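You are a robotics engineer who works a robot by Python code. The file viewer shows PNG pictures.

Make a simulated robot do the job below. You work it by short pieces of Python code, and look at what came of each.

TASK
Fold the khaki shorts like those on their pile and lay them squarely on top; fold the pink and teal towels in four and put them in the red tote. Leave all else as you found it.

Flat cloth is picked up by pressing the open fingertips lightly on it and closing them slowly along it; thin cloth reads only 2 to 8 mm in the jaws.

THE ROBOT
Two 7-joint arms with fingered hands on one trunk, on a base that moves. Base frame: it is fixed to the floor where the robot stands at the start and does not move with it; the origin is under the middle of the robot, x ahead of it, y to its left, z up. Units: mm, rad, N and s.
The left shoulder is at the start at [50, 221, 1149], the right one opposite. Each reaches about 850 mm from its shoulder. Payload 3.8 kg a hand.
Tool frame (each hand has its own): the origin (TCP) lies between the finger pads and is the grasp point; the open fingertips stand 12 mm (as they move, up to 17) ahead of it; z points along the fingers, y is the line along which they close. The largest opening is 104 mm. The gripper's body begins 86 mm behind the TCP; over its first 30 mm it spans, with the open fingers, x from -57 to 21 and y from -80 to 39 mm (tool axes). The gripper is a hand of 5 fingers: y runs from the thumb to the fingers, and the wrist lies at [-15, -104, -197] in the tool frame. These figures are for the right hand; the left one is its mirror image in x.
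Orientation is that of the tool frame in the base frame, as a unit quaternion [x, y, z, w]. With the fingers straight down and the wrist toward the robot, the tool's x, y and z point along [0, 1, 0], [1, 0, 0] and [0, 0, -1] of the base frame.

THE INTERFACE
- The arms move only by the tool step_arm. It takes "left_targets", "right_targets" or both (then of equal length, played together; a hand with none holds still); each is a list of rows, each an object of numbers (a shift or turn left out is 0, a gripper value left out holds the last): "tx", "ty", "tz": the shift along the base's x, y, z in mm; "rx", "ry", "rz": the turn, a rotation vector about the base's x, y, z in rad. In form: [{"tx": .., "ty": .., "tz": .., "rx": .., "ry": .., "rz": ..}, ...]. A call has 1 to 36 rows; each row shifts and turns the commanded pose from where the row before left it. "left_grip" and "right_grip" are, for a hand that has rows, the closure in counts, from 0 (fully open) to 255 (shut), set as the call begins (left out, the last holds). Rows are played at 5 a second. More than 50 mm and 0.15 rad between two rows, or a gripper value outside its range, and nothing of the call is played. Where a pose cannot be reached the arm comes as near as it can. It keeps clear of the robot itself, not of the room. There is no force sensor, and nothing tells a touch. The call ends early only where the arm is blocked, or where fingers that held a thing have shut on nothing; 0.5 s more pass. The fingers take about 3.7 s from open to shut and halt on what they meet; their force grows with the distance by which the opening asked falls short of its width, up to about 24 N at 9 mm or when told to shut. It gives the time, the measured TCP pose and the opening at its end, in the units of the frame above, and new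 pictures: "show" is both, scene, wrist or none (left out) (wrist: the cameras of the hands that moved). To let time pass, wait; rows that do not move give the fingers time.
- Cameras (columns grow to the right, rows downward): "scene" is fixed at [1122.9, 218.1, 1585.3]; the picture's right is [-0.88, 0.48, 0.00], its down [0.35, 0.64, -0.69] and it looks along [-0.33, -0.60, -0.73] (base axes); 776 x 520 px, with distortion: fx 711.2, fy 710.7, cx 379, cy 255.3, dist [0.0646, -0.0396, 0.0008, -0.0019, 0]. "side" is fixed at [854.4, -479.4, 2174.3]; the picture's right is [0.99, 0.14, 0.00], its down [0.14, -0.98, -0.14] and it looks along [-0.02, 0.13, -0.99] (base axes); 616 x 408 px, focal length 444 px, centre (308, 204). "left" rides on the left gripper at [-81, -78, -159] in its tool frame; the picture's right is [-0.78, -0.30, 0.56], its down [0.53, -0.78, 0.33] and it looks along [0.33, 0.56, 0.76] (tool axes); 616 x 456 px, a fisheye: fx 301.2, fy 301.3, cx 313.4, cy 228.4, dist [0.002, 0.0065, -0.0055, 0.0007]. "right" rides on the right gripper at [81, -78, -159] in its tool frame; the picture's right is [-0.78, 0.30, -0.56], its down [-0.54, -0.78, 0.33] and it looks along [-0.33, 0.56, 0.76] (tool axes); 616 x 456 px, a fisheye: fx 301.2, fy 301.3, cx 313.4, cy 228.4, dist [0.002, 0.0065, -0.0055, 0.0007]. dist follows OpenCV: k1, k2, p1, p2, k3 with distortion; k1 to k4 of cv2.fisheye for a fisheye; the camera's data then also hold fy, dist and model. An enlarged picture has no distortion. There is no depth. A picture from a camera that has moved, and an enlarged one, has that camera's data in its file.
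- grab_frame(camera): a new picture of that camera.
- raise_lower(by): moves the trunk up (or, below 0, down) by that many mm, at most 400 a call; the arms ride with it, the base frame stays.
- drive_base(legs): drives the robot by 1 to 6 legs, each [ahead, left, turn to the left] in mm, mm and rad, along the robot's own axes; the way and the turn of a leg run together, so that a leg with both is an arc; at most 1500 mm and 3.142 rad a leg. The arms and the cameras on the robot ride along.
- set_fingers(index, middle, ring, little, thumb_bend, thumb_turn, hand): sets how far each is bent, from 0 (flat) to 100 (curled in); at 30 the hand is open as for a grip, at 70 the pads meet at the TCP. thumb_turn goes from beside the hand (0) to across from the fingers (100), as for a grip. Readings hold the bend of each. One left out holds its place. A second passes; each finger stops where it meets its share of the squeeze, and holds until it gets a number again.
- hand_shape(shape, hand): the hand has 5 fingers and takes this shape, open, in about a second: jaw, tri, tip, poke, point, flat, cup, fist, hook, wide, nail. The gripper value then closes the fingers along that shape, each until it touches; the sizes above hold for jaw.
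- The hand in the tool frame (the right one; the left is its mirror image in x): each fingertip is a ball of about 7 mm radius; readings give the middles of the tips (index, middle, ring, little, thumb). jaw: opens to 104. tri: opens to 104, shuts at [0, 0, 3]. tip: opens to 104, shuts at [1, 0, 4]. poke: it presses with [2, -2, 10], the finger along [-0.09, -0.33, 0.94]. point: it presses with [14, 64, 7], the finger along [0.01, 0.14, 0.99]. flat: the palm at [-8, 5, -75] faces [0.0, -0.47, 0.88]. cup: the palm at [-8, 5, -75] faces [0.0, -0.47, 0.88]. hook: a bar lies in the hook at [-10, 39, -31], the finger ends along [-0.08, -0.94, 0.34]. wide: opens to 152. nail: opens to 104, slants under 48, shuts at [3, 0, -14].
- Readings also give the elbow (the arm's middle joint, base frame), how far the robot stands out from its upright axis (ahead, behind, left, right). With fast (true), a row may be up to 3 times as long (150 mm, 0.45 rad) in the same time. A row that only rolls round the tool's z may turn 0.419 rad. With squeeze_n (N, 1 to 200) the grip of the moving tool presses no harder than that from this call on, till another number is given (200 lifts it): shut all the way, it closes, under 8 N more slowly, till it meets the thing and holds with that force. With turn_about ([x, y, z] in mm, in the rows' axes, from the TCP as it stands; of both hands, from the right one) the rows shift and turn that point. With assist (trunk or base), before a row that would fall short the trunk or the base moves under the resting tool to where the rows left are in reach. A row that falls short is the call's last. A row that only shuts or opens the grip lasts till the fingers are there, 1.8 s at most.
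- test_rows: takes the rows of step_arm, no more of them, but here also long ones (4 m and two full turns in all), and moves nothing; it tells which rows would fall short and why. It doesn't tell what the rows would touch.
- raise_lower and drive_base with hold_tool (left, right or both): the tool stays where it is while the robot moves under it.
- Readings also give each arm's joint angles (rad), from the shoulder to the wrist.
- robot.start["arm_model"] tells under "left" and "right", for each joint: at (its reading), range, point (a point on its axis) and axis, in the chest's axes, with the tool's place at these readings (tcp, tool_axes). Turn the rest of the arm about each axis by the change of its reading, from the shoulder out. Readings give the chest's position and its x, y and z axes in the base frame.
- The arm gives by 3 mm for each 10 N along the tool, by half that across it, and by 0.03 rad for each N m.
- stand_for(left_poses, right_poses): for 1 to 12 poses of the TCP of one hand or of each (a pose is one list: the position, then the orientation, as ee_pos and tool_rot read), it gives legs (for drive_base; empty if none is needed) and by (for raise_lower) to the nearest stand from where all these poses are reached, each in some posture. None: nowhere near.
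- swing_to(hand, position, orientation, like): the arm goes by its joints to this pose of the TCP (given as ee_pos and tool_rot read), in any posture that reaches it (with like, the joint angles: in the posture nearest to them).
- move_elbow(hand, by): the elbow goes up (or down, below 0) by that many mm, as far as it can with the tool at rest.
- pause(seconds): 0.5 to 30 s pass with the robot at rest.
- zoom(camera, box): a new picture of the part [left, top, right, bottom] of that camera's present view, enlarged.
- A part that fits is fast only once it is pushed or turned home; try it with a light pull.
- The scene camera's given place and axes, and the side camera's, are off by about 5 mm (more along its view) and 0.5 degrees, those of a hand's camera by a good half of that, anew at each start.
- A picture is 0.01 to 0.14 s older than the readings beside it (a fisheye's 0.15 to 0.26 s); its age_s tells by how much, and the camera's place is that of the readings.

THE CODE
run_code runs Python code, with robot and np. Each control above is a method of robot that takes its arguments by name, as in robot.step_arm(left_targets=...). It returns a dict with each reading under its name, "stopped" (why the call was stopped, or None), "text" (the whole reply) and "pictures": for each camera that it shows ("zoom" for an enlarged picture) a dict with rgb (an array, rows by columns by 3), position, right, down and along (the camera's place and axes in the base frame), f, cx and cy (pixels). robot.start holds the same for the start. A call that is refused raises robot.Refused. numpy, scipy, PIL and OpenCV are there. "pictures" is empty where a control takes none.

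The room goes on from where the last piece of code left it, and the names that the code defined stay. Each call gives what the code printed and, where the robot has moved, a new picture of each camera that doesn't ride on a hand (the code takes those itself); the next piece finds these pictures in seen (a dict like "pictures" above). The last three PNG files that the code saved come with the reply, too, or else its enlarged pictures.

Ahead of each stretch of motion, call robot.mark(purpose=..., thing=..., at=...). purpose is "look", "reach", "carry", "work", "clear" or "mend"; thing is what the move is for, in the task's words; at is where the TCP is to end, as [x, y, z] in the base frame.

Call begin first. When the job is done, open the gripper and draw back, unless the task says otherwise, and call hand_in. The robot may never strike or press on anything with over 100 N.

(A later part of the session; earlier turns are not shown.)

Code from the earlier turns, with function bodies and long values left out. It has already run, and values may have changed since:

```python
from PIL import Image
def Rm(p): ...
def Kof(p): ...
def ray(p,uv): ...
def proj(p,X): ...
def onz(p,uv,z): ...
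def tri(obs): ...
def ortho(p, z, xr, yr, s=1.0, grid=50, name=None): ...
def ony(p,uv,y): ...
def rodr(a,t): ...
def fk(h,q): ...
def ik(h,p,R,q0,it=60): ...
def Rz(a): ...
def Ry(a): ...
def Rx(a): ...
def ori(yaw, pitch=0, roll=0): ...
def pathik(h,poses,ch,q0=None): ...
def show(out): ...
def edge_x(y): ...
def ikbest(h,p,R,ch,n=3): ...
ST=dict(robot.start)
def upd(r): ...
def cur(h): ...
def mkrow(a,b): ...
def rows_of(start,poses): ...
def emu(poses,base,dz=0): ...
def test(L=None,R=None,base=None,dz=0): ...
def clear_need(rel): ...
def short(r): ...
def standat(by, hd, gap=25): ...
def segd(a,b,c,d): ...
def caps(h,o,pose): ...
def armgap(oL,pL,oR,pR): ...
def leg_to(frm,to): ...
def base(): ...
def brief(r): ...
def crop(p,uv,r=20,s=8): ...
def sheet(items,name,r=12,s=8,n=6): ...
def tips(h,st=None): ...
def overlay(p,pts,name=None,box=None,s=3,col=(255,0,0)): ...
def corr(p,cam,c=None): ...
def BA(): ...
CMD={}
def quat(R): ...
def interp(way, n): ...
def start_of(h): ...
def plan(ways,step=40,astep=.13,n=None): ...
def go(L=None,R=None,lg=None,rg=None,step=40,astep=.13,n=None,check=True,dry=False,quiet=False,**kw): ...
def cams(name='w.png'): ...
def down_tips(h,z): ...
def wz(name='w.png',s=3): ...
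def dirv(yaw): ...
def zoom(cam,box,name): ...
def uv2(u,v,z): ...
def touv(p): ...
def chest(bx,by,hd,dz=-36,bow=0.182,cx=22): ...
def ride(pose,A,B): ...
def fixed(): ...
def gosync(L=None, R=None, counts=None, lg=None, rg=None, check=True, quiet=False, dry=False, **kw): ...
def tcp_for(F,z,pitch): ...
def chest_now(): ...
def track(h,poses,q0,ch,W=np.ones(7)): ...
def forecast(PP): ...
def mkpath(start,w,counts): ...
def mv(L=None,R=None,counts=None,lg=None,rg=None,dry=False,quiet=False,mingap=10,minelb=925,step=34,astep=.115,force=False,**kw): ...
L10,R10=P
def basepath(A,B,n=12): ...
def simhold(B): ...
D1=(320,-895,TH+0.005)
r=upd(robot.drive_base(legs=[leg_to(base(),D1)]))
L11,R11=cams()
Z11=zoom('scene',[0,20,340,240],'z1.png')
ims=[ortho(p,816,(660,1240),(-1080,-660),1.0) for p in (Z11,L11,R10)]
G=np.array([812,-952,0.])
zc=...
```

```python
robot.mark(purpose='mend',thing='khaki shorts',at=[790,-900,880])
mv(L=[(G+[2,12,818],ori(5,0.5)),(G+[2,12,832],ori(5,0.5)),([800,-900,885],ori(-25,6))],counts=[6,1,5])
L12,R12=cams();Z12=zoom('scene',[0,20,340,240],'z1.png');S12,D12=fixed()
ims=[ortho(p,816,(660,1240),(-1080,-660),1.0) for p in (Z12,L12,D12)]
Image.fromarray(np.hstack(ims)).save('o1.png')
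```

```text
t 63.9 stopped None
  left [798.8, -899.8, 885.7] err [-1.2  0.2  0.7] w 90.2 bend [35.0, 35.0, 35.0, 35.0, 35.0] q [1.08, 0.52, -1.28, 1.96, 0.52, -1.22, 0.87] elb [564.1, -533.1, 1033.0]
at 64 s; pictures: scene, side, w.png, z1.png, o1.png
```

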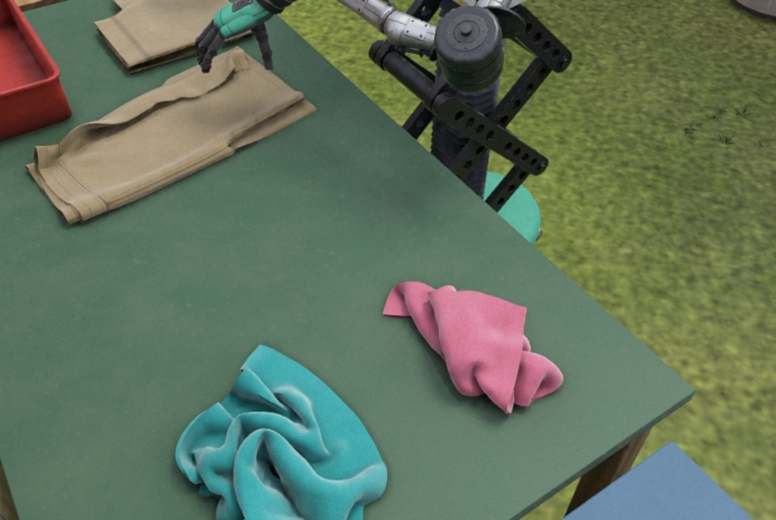

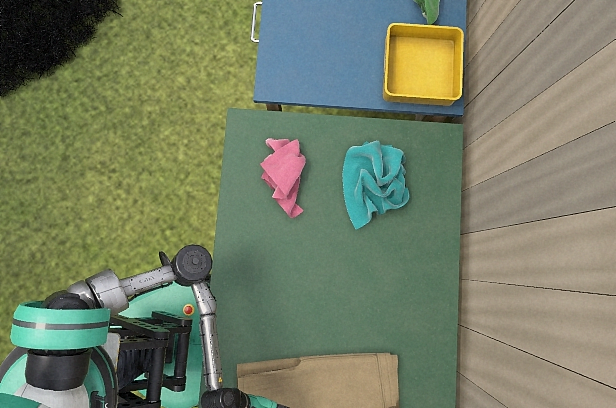

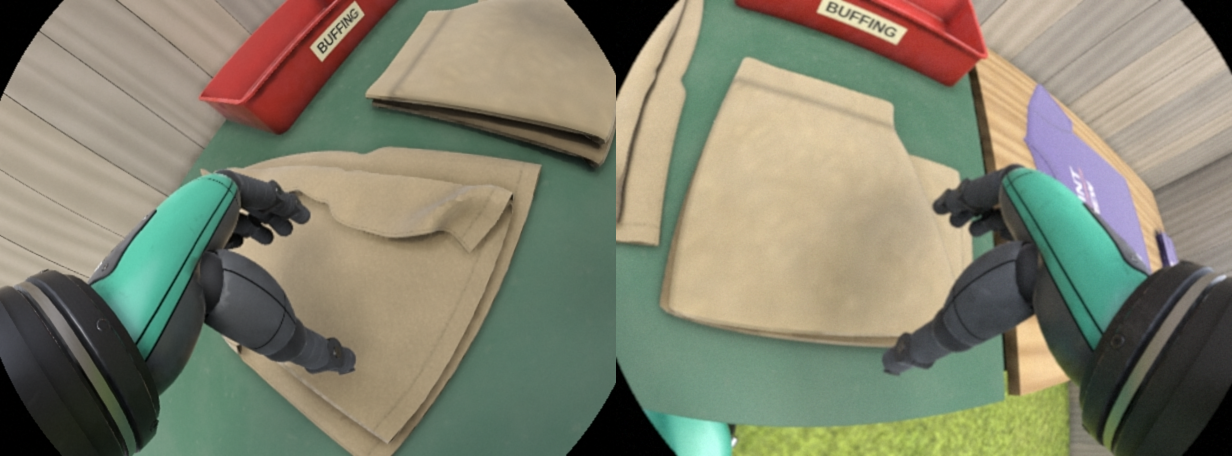

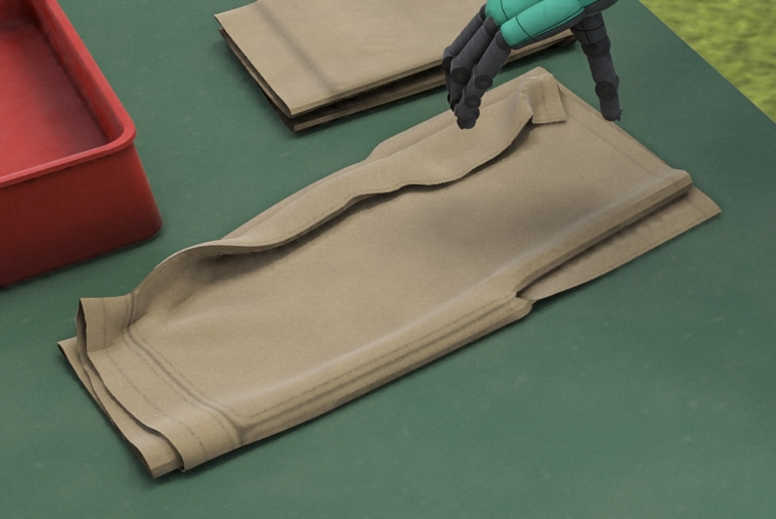

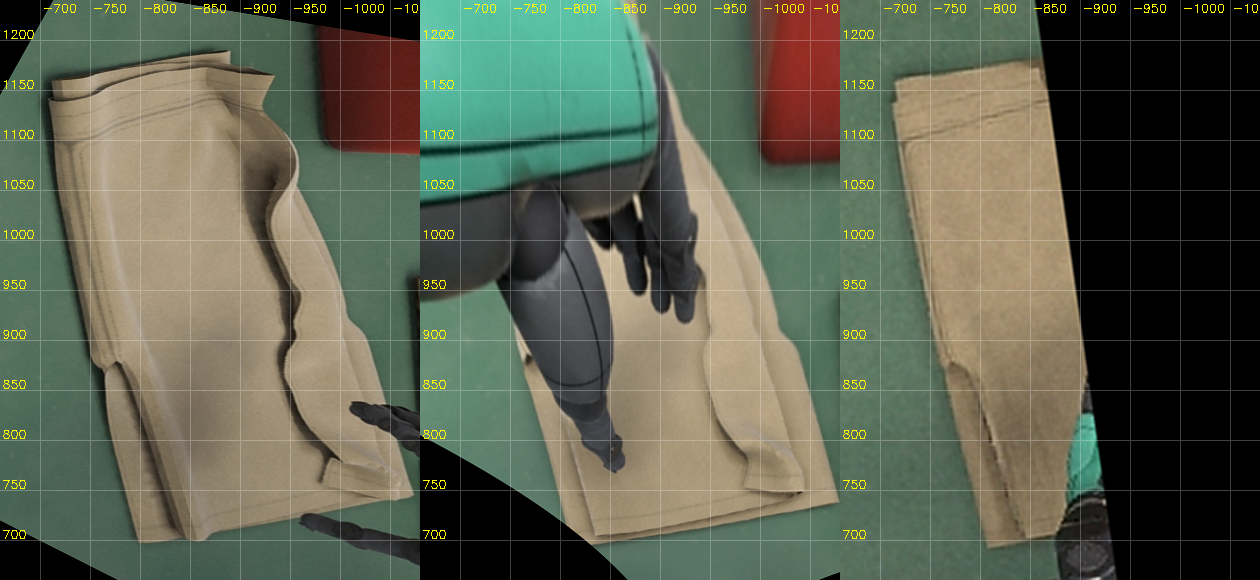

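```python
def tipat(p,R,t=(2,-2,10)): return (np.array(p,float)-R@np.array(t,float),R)
WR=[([900,-1080,915],ori(20,12)),tipat([1078,-872,868],ori(22,25)),tipat([1082,-872,821],ori(22,25)),tipat([1075,-918,821],ori(20,24)),tipat([1030,-952,821],ori(20,22)),tipat([950,-985,821],ori(20,20)),tipat([850,-1018,821],ori(20,20)),tipat([735,-1058,820],ori(20,20)),tipat([715,-1060,860],ori(20,18))]
WL=[([810,-790,905],ori(-5,3)),([815,-715,910],ori(5))]+[([815,-715,910],ori(5))]*7
PP,O=mv(L=WL,R=WR,counts=[6,7,2,2,3,4,4,5,2],dry=True)
show(O['right'][::4])
```

```text
PLAN [6, 7, 2, 2, 3, 4, 4, 5, 2] right hand would fall short: row 35 (row 35: joint 4 at its end (1 is at the shoulder); short by 6.0 mm and 0.0 rad; the last pose is in reach with the trunk moved by 50.0 mm; with assist the robot looks for a place from which the rows are in reach) gap 115 elbow over table {'left': 1036, 'right': 953} {'left_targets': (22, 0.06), 'right_targets': (51, 0.12)}
   left [ 1.06  0.87 -1.09  2.06  0.65 -1.42  1.08] [ 510. -451. 1066.]
   right [-0.47  0.93  0.01  2.51  0.26 -0.82  0.61] [  322. -1349.  1015.]
[-0.18  0.83  0.36  2.28  0.62 -1.41  0.55] 0 0 elb [  363. -1333.   986.] wr [  655. -1238.  1105.]
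[ 0.37  0.8  -0.23  2.02  0.66 -1.17  0.34] 0 0 elb [  471. -1310.   984.] wr [  744. -1160.  1091.]
[ 0.78  0.39 -0.54  1.52  0.46 -0.98  0.23] 0 0 elb [  573. -1195.   976.] wr [  849. -1040.  1064.]
[ 1.01  0.07 -0.63  0.89  0.35 -0.57  0.19] 0 0 elb [  620. -1097.  1013.] wr [ 917. -955. 1012.]
[ 0.94  0.14 -0.62  0.87  0.39 -0.5   0.16] 0 0 elb [  609. -1117.   998.] wr [ 914. -995.  969.]
[ 0.71  0.34 -0.58  1.32  0.37 -0.69  0.24] 0 0 elb [  561. -1180.   960.] wr [  857. -1036.   976.]
[ 0.45  0.52 -0.51  1.74  0.33 -0.81  0.34] 0 0 elb [  496. -1236.   940.] wr [  775. -1066.   981.]
[ 0.08  0.72 -0.36  2.12  0.27 -0.81  0.47] 0 0 elb [  408. -1293.   950.] wr [  673. -1100.   981.]
[-0.39  0.85 -0.12  2.38  0.16 -0.7   0.58] 0 0 elb [  323. -1332.   992.] wr [  584. -1131.   980.]
at 64 s; pictures: scene, side
```

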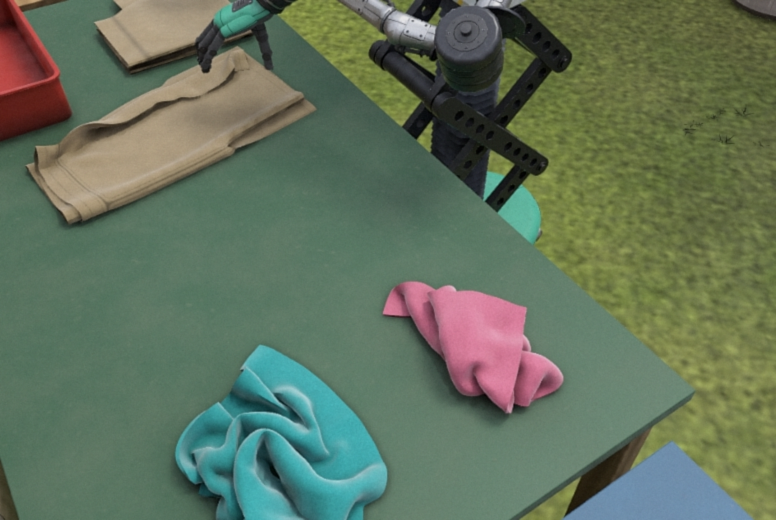

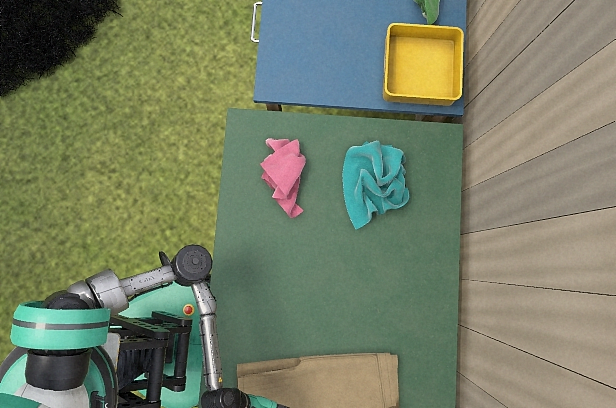

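```python
robot.mark(purpose='mend',thing='khaki shorts',at=[1082,-872,830])
r=upd(robot.hand_shape(shape='poke',hand='right'));print(r['right_fingertips'],r['right_grip_width'])
mv(L=WL[:3],R=WR[:3],counts=[8,8,3])
print(tips('right'))
P=cams();zoom('scene',[0,20,340,240],'z1.png');
```

```text
[[1.9, 3.9, 4.7], [-8.8, -3.4, -42.1], [-26.1, -7.2, -49.0], [-37.3, -8.7, -56.3], [12.8, 1.2, -38.6]] 0.0
t 69.8 stopped None
  left [814.6, -714.8, 909.8] err [-0.4  0.2 -0.2] w 90.2 bend [35.0, 35.0, 35.0, 35.0, 35.0] q [1.06, 0.88, -1.1, 2.06, 0.65, -1.42, 1.09] elb [509.9, -450.0, 1067.8]
  right [1080.8, -874.1, 830.5] err [ 0.3  0.7 -0.4] w 0.0 bend [71.0, 93.0, 95.0, 96.0, 100.0] q [1.03, 0.02, -0.67, 0.68, 0.38, -0.41, 0.17] elb [622.1, -1082.1, 1018.9]
[[1082.1 -870.8  828.6]
 [1062.4 -890.4  871.2]
 [1061.9 -908.2  876.4]
 [1062.5 -920.   883.8]
 [1060.4 -875.1  866.6]]
at 70 s; pictures: scene, side, w.png, z1.png
```

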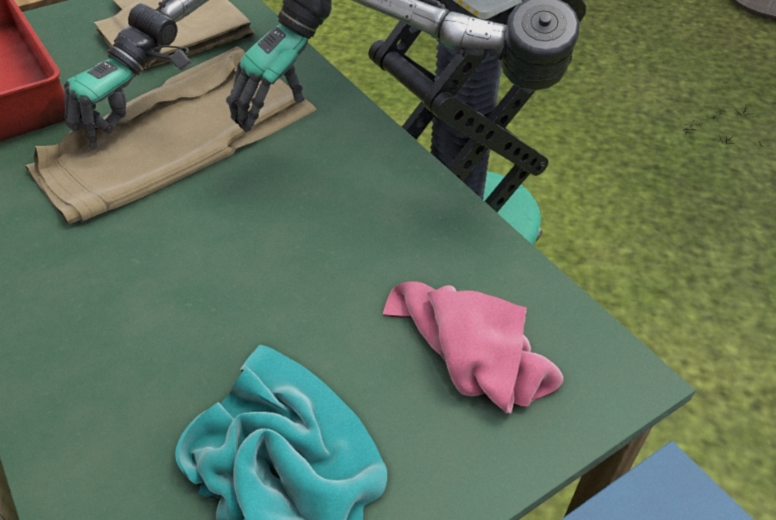

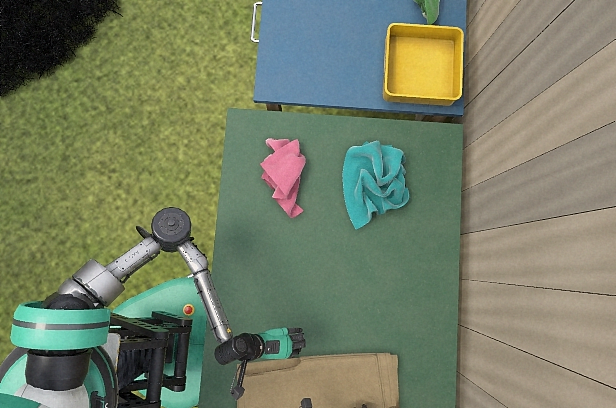

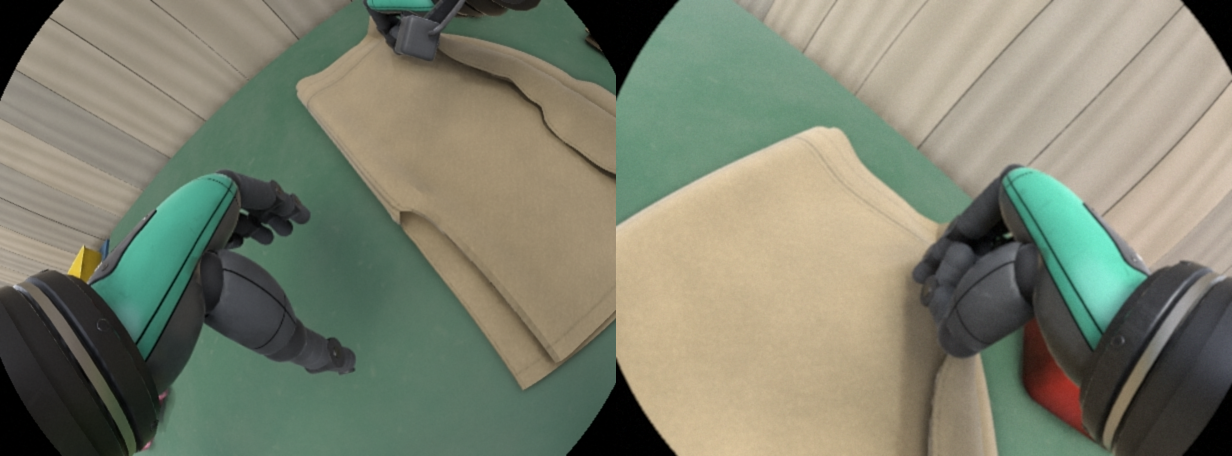

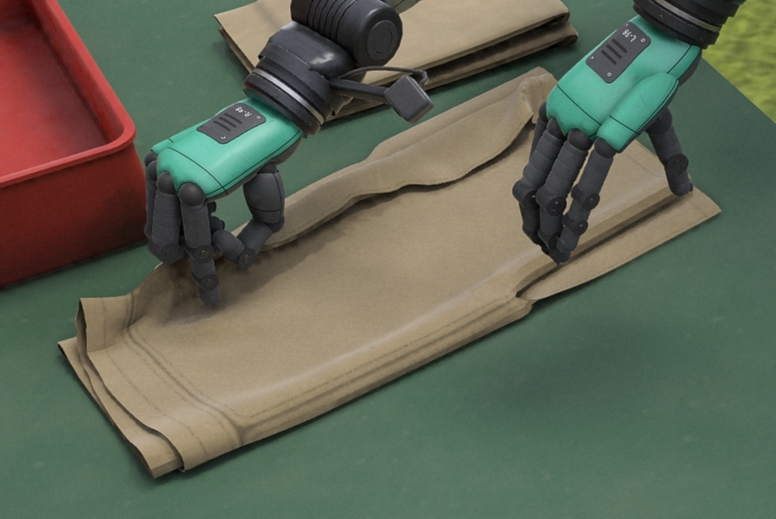

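```python
robot.mark(purpose='mend',thing='khaki shorts',at=[930,-992,827])
mv(R=[tipat([1078,-915,818],ori(20,22)),tipat([1030,-952,818],ori(20,18)),tipat([930,-992,818],ori(20,15))],counts=[3,4,6])
P=cams();zoom('scene',[0,20,340,240],'z1.png');
```

```text
t 72.9 stopped None
  right [930.0, -994.1, 828.1] err [-0.1  0.  -0.1] w 0.0 bend [71.0, 93.0, 95.0, 96.0, 100.0] q [0.54, 0.53, -0.57, 1.68, 0.4, -0.89, 0.35] elb [515.9, -1235.9, 952.0]
at 73 s; pictures: scene, side, w.png, z1.png
```

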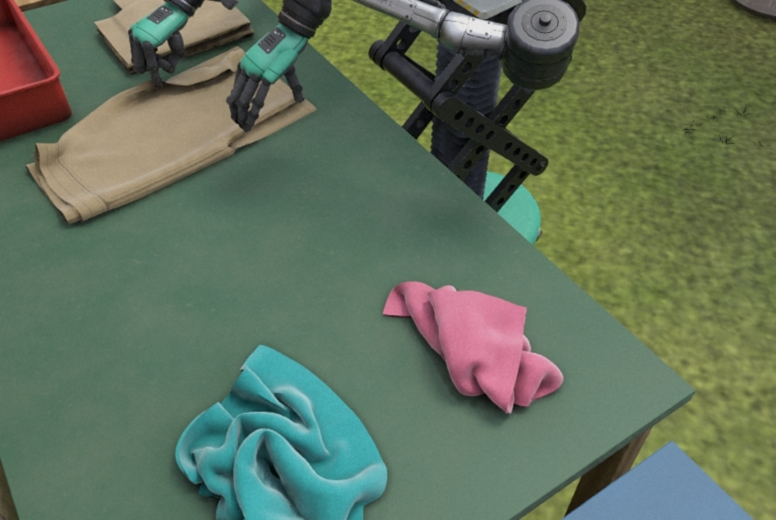

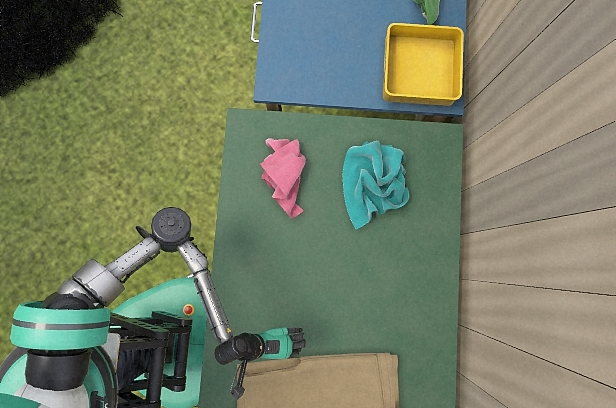

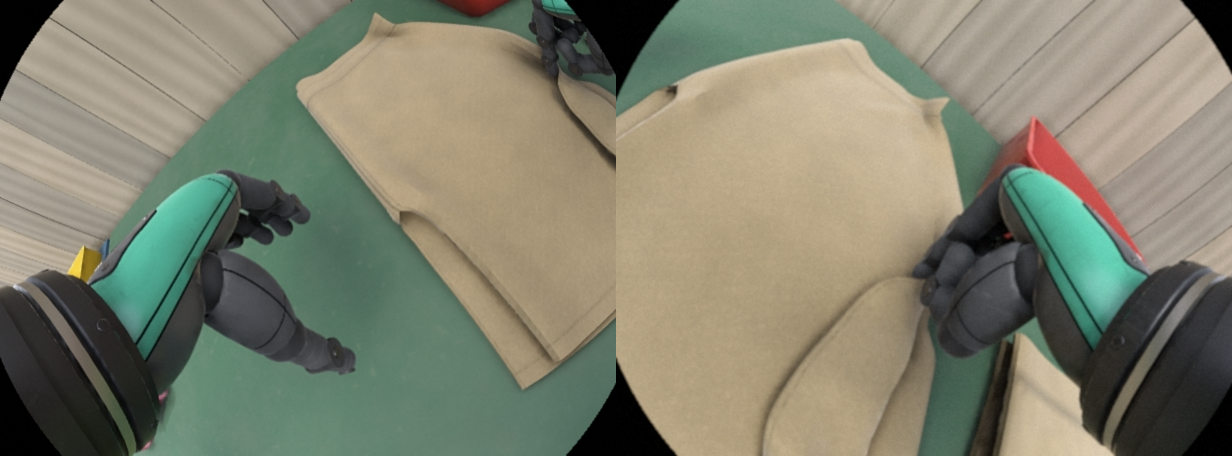

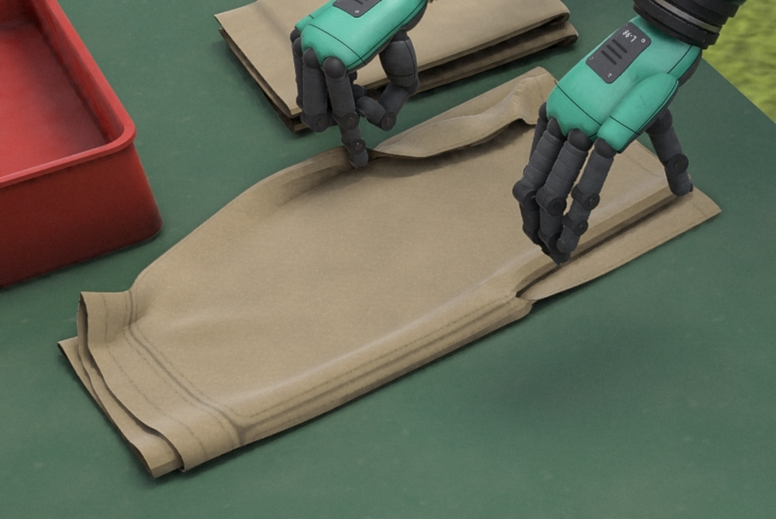

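```python
robot.mark(purpose='mend',thing='khaki shorts',at=[735,-1055,827])
mv(R=[tipat([850,-1014,817],ori(20,12,-3)),tipat([780,-1036,817],ori(20,10,-6)),tipat([738,-1056,817],ori(20,8,-8)),tipat([735,-1068,824],ori(20,8,-8)),tipat([760,-1060,880],ori(18,6,-4))],counts=[5,5,3,2,3])
P=cams();zoom('scene',[0,20,340,240],'z1.png');
```

```text
t 77.0 stopped None
  right [760.4, -1061.3, 890.5] err [-0.9 -0.4  0.2] w 0.0 bend [71.0, 93.0, 95.0, 96.0, 100.0] q [0.16, 0.96, -0.33, 2.39, 0.49, -1.26, 0.6] elb [429.0, -1340.0, 1002.1]
at 77 s; pictures: scene, side, w.png, z1.png
```

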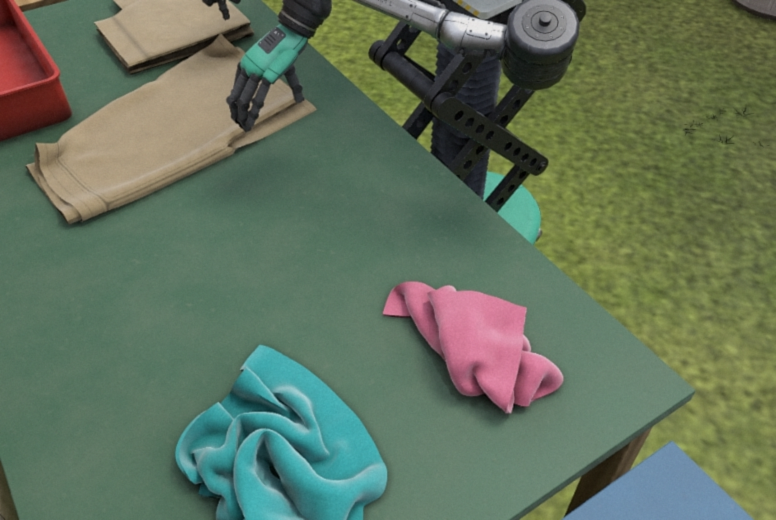

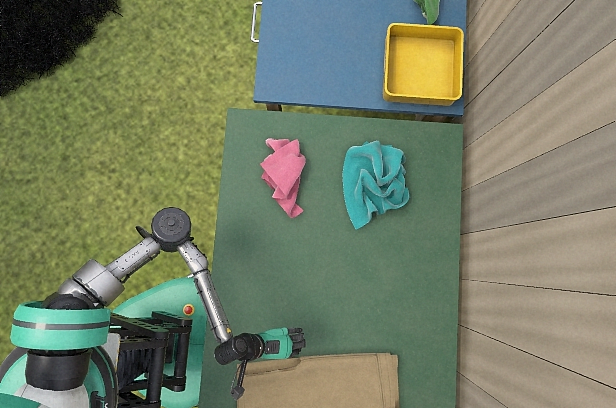

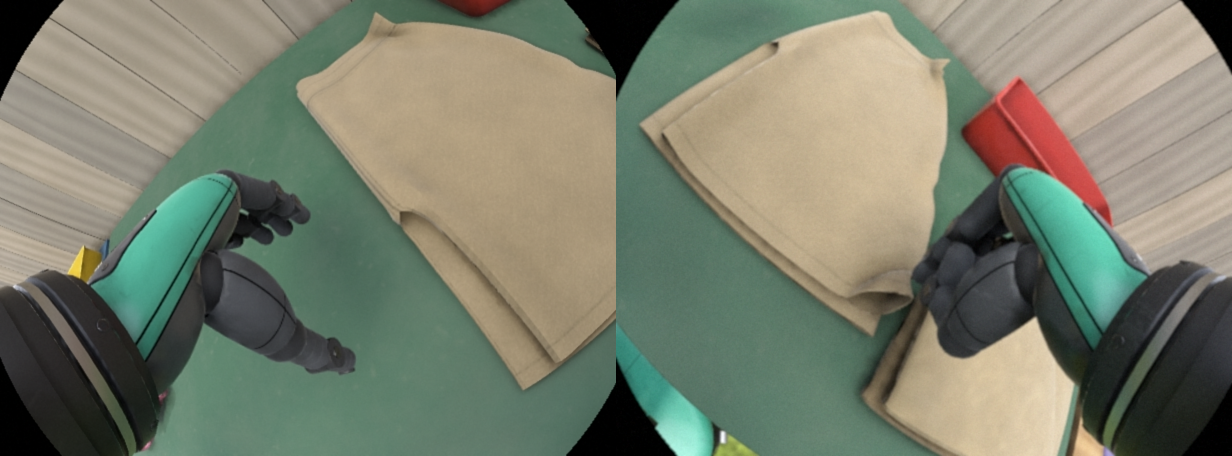

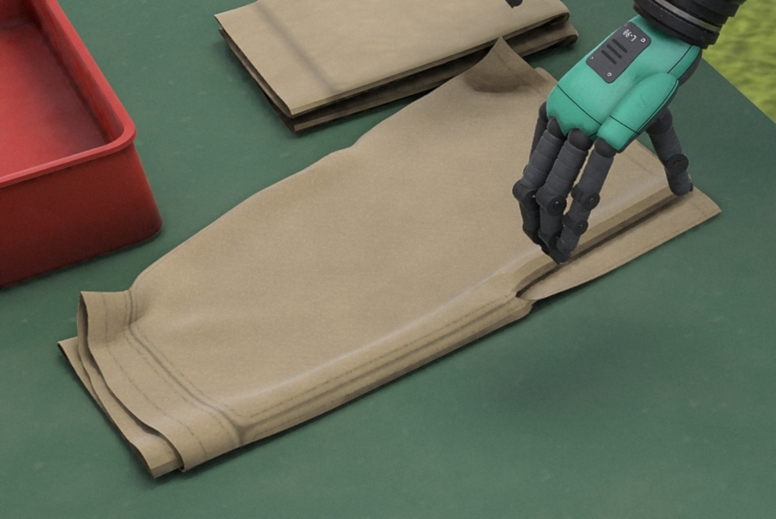

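```python
L13,R13=P;Z13=zoom('scene',[0,20,340,240],'z1.png');S13,D13=fixed()
ims=[ortho(p,813,(660,1240),(-1120,-680),1.0) for p in (Z13,L13,R13)]
Image.fromarray(np.hstack(ims)).save('o1.png')
zoom('right',[0,0,360,360],'z2.png')
print('hem tip',tri([(Z13,(502,38)),(R13,(233,297))]),'\nwaist tip',tri([(Z13,(80,292)),(L13,(375,12)),(R13,(335,59))]))
print('inner low',tri([(Z13,(720,211)),(L13,(524,389)),(R13,(24,124))]),'\ninner top',tri([(L13,(556,361)),(R13,(46,129))]))
```

```text
hem tip (array([  757.6, -1052.7,   845.4]), [array([26.6, 12.1]), array([30.5, -8. ])]) 
waist tip (array([1161. , -883.4,  853.1]), [array([1.2, 1.9]), array([1.2, 1.5]), array([ 2. , -1.1])])
inner low (array([ 692.7, -811.5,  806.2]), [array([ 1. , -0.5]), array([-0.2, -0.8]), array([0.2, 0.1])]) 
inner top (array([ 704.1, -840.9,  823. ]), [array([-0. ,  0.3]), array([ 0.2, -0. ])])
at 77 s; pictures: z1.png, o1.png, z2.png
```

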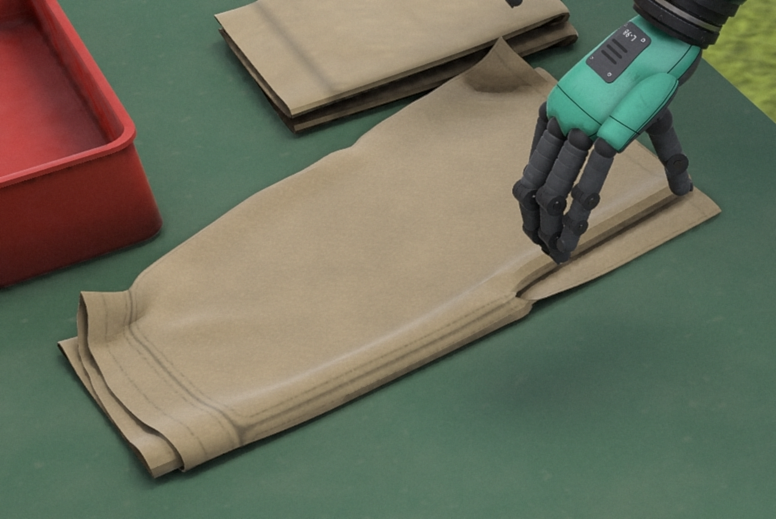

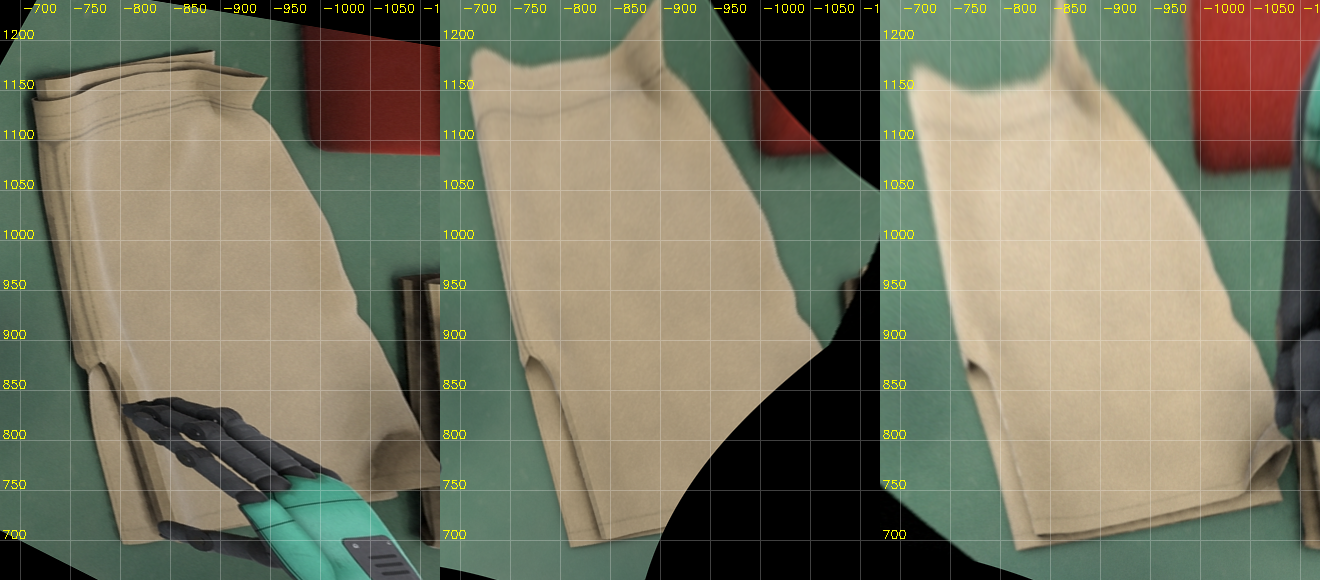

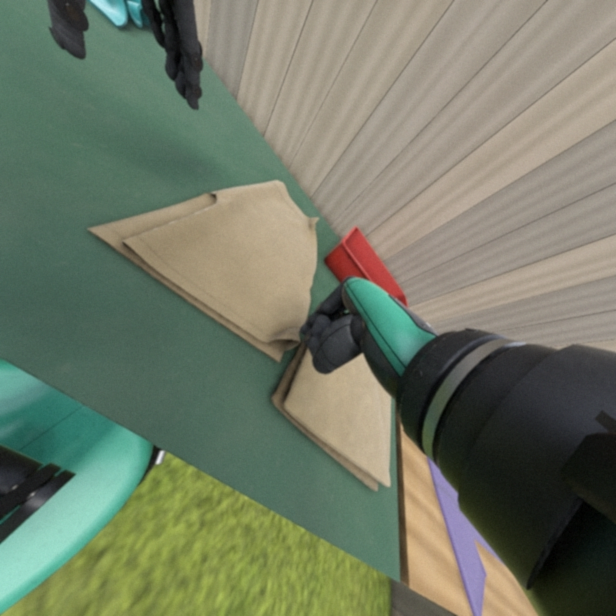

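```python
robot.mark(purpose='mend',thing='khaki shorts',at=[835,-797,826])
mv(L=[([833,-797,858],ori(-72))],lg=160,counts=[11])
P=cams();L14=P[0];z=zoom('left',[230,170,450,390],'z1.png')
Z14=zoom('scene',[170,60,330,180],'z2.png')
ims=[ortho(p,818,(740,940),(-880,-720),2.5,grid=20) for p in (Z14,z,L13,R13)]
Image.fromarray(np.hstack(ims)).save('o1.png')
```

```text
t 79.6 stopped None
  left [832.2, -798.0, 858.3] err [-0.8 -1.   0.3] w 40.1 bend [55.0, 55.0, 55.0, 55.0, 54.0] q [1.12, 0.67, -1.16, 1.56, 1.5, -1.05, -0.62] elb [551.0, -494.9, 1057.9]
at 80 s; pictures: scene, side, z1.png, z2.png, o1.png
```

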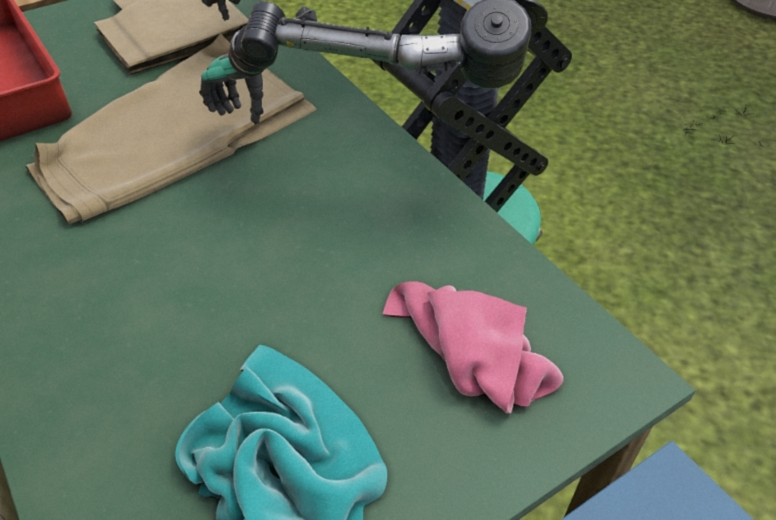

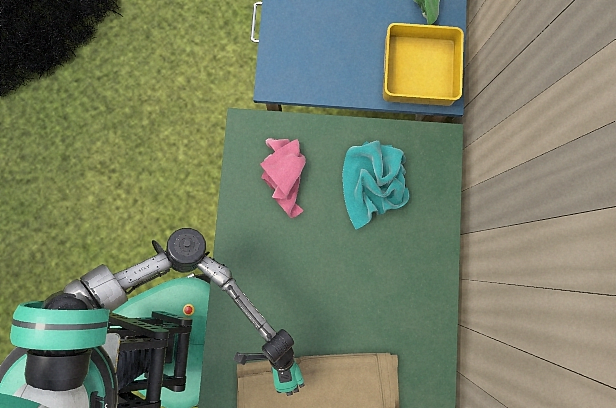

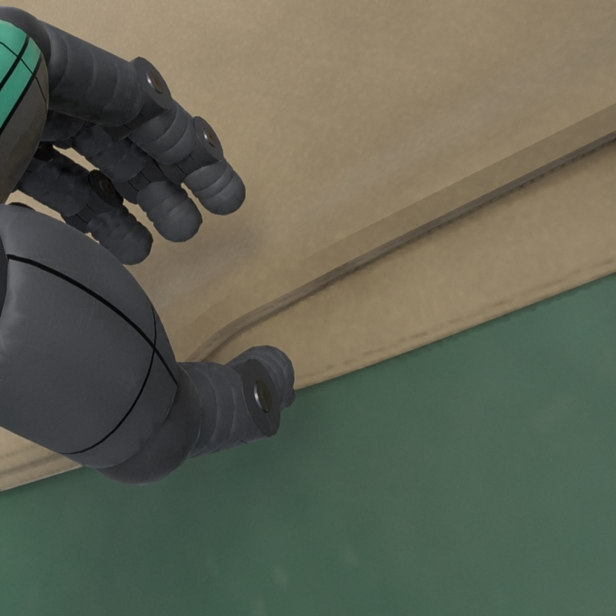

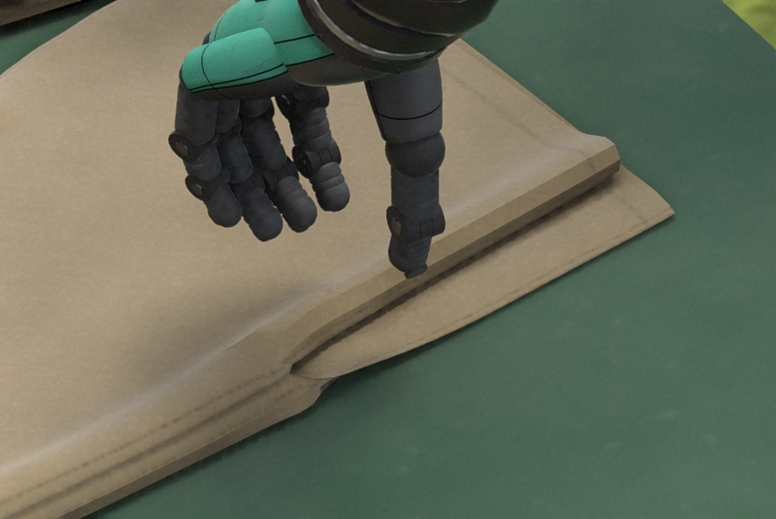

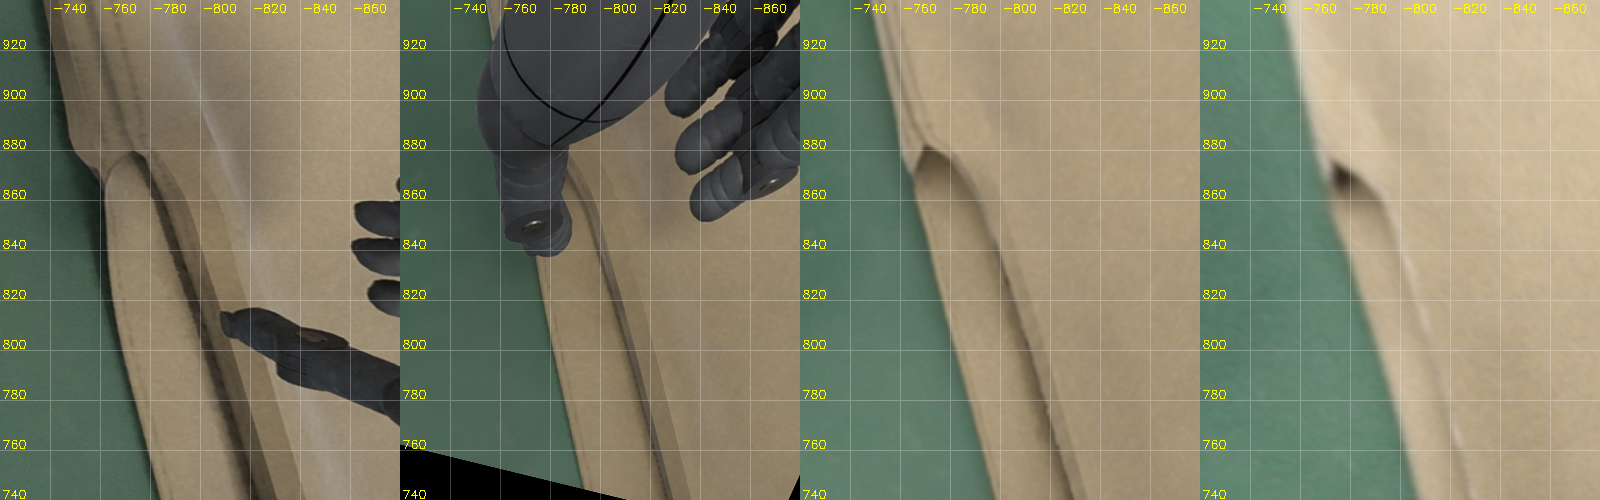

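```python
G=np.array([824,-818,0.])
mv(L=[(G+[0,0,826],ori(-73))],counts=[3])
mv(L=[(G+[0,0,826],ori(-73))],counts=[1],lg=255)
wz('w0.png')
robot.mark(purpose='mend',thing='khaki shorts',at=[819,-793,831])
mv(L=[(G+4*dirv(102)+[0,0,834],ori(-73)),(G+26*dirv(102)+[0,0,830],ori(-74))],counts=[1,3])
P=cams();zoom('scene',[0,20,340,240],'z1.png');
```

```text
t 80.6 stopped None
  left [823.0, -818.2, 825.8] err [-1.  -0.2 -0.2] w 40.1 bend [55.0, 55.0, 55.0, 55.0, 54.0] q [1.1, 0.63, -1.22, 1.54, 1.47, -0.99, -0.62] elb [553.1, -504.8, 1047.1]
t 83.4 stopped None
  left [823.3, -817.9, 826.4] err [-0.7  0.1  0.4] w 0.0 bend [69.0, 72.0, 72.0, 72.0, 70.0] q [1.1, 0.63, -1.22, 1.54, 1.47, -0.99, -0.62] elb [553.1, -504.8, 1047.1]
t 84.8 stopped None
  left [818.2, -792.5, 830.3] err [-0.4  0.1  0.3] w 0.0 bend [68.0, 71.0, 71.0, 71.0, 70.0] q [1.08, 0.7, -1.19, 1.57, 1.52, -1.0, -0.68] elb [540.9, -488.9, 1050.0]
at 85 s; pictures: scene, side, w0.png, w.png, z1.png
```

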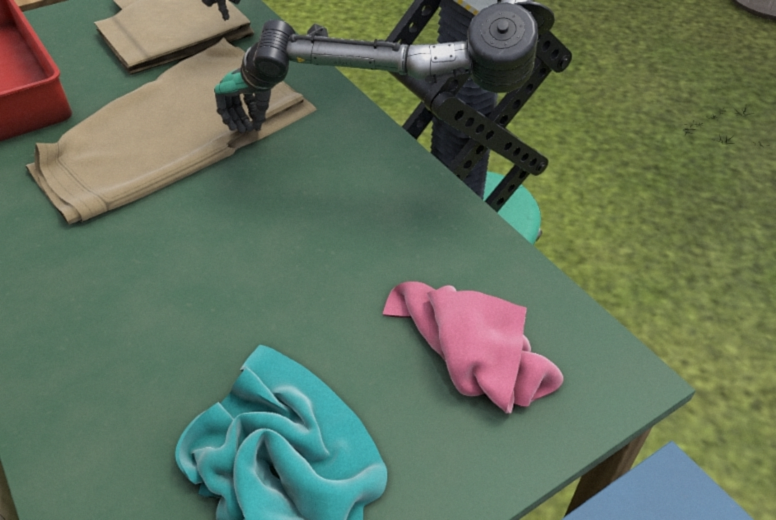

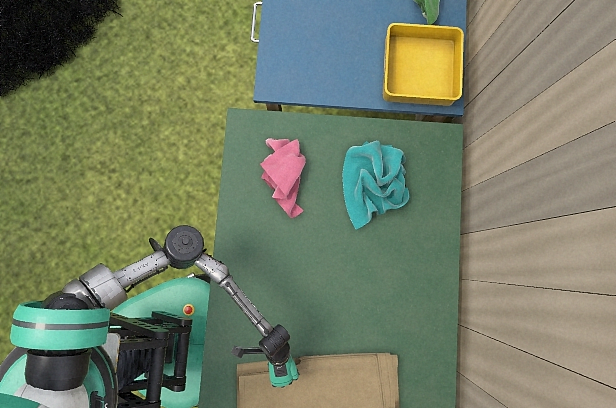

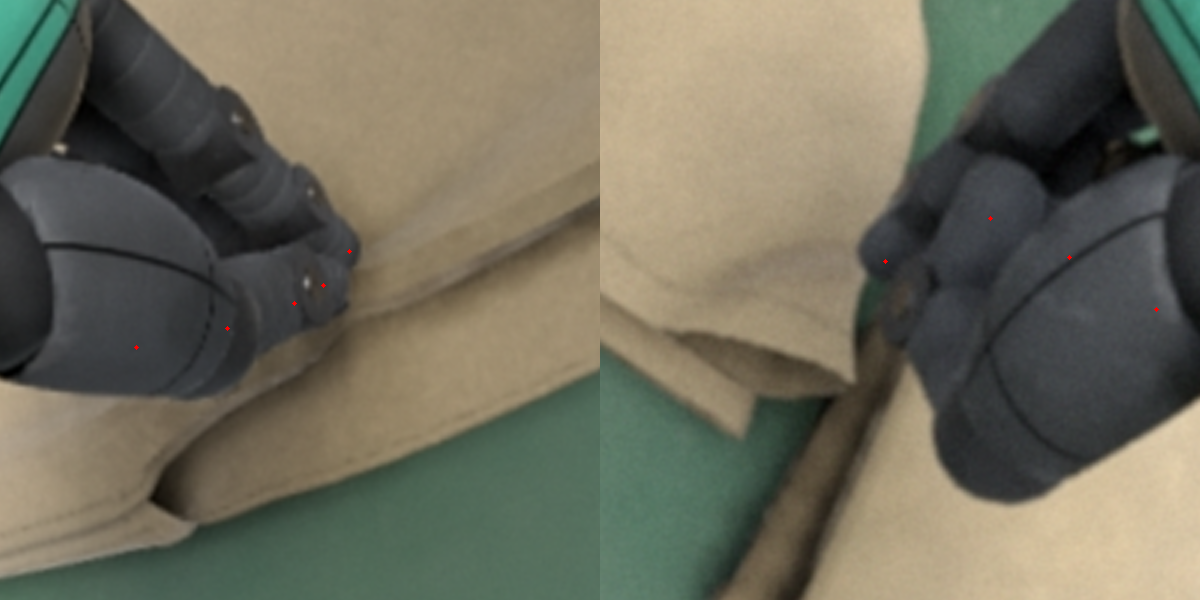

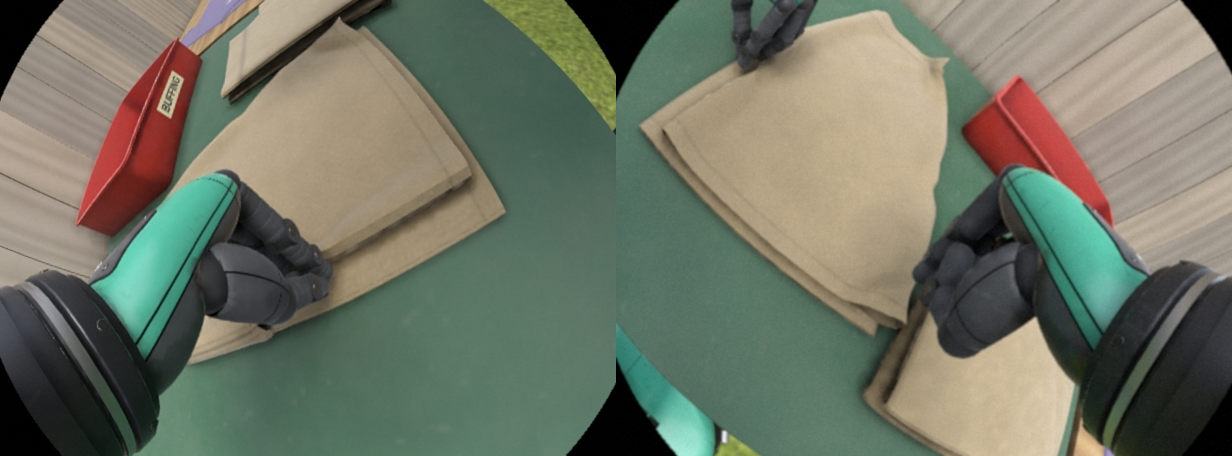

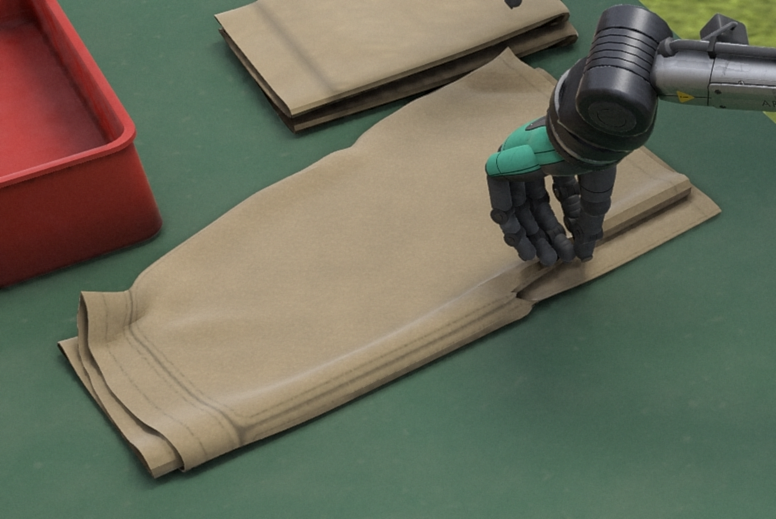

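```python
robot.mark(purpose='mend',thing='khaki shorts',at=[823,-818,819])
mv(L=[([820,-803,840],ori(-73)),(G+[-1,0,836],ori(-73)),(G+[-1,0,820],ori(-73))],counts=[2,3,3],lg=172)
zc=820
for k in range(3):
    if cur('left')[0][2]-zc>1.0: break
    zc-=1.5; mv(L=[(G+[-1,0,zc],ori(-73))],counts=[1])
print(zc)
G1=G+[-1,0,0]-14*dirv(-73)
mv(L=[(G1+[0,0,zc],ori(-73))],counts=[7],lg=255)
wz('w0.png');zoom('scene',[0,20,340,240],'z1.png');cams();
```

```text
t 87.3 stopped None
  left [821.9, -818.6, 820.1] err [-1.1 -0.6  0.1] w 32.5 bend [57.0, 57.0, 57.0, 57.0, 58.0] q [1.08, 0.63, -1.21, 1.54, 1.46, -0.98, -0.63] elb [551.0, -505.9, 1043.0]
t 87.8 stopped None
  left [822.2, -818.5, 819.3] err [-0.8 -0.5  0.8] w 32.5 bend [57.0, 57.0, 57.0, 57.0, 58.0] q [1.08, 0.62, -1.21, 1.53, 1.46, -0.98, -0.64] elb [551.0, -507.0, 1042.2]
t 88.3 stopped None
  left [822.2, -818.7, 818.8] err [-0.8 -0.7  1.8] w 32.7 bend [57.0, 57.0, 57.0, 57.0, 58.0] q [1.07, 0.62, -1.21, 1.53, 1.46, -0.98, -0.64] elb [551.0, -507.0, 1042.2]
817.0
t 90.2 stopped None
  left [818.7, -806.7, 819.7] err [-0.2 -2.1  2.7] w 0.0 bend [68.0, 69.0, 71.0, 72.0, 70.0] q [1.06, 0.66, -1.2, 1.56, 1.48, -0.98, -0.65] elb [544.1, -498.0, 1042.9]
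at 91 s; pictures: scene, side, w0.png, z1.png, w.png
```

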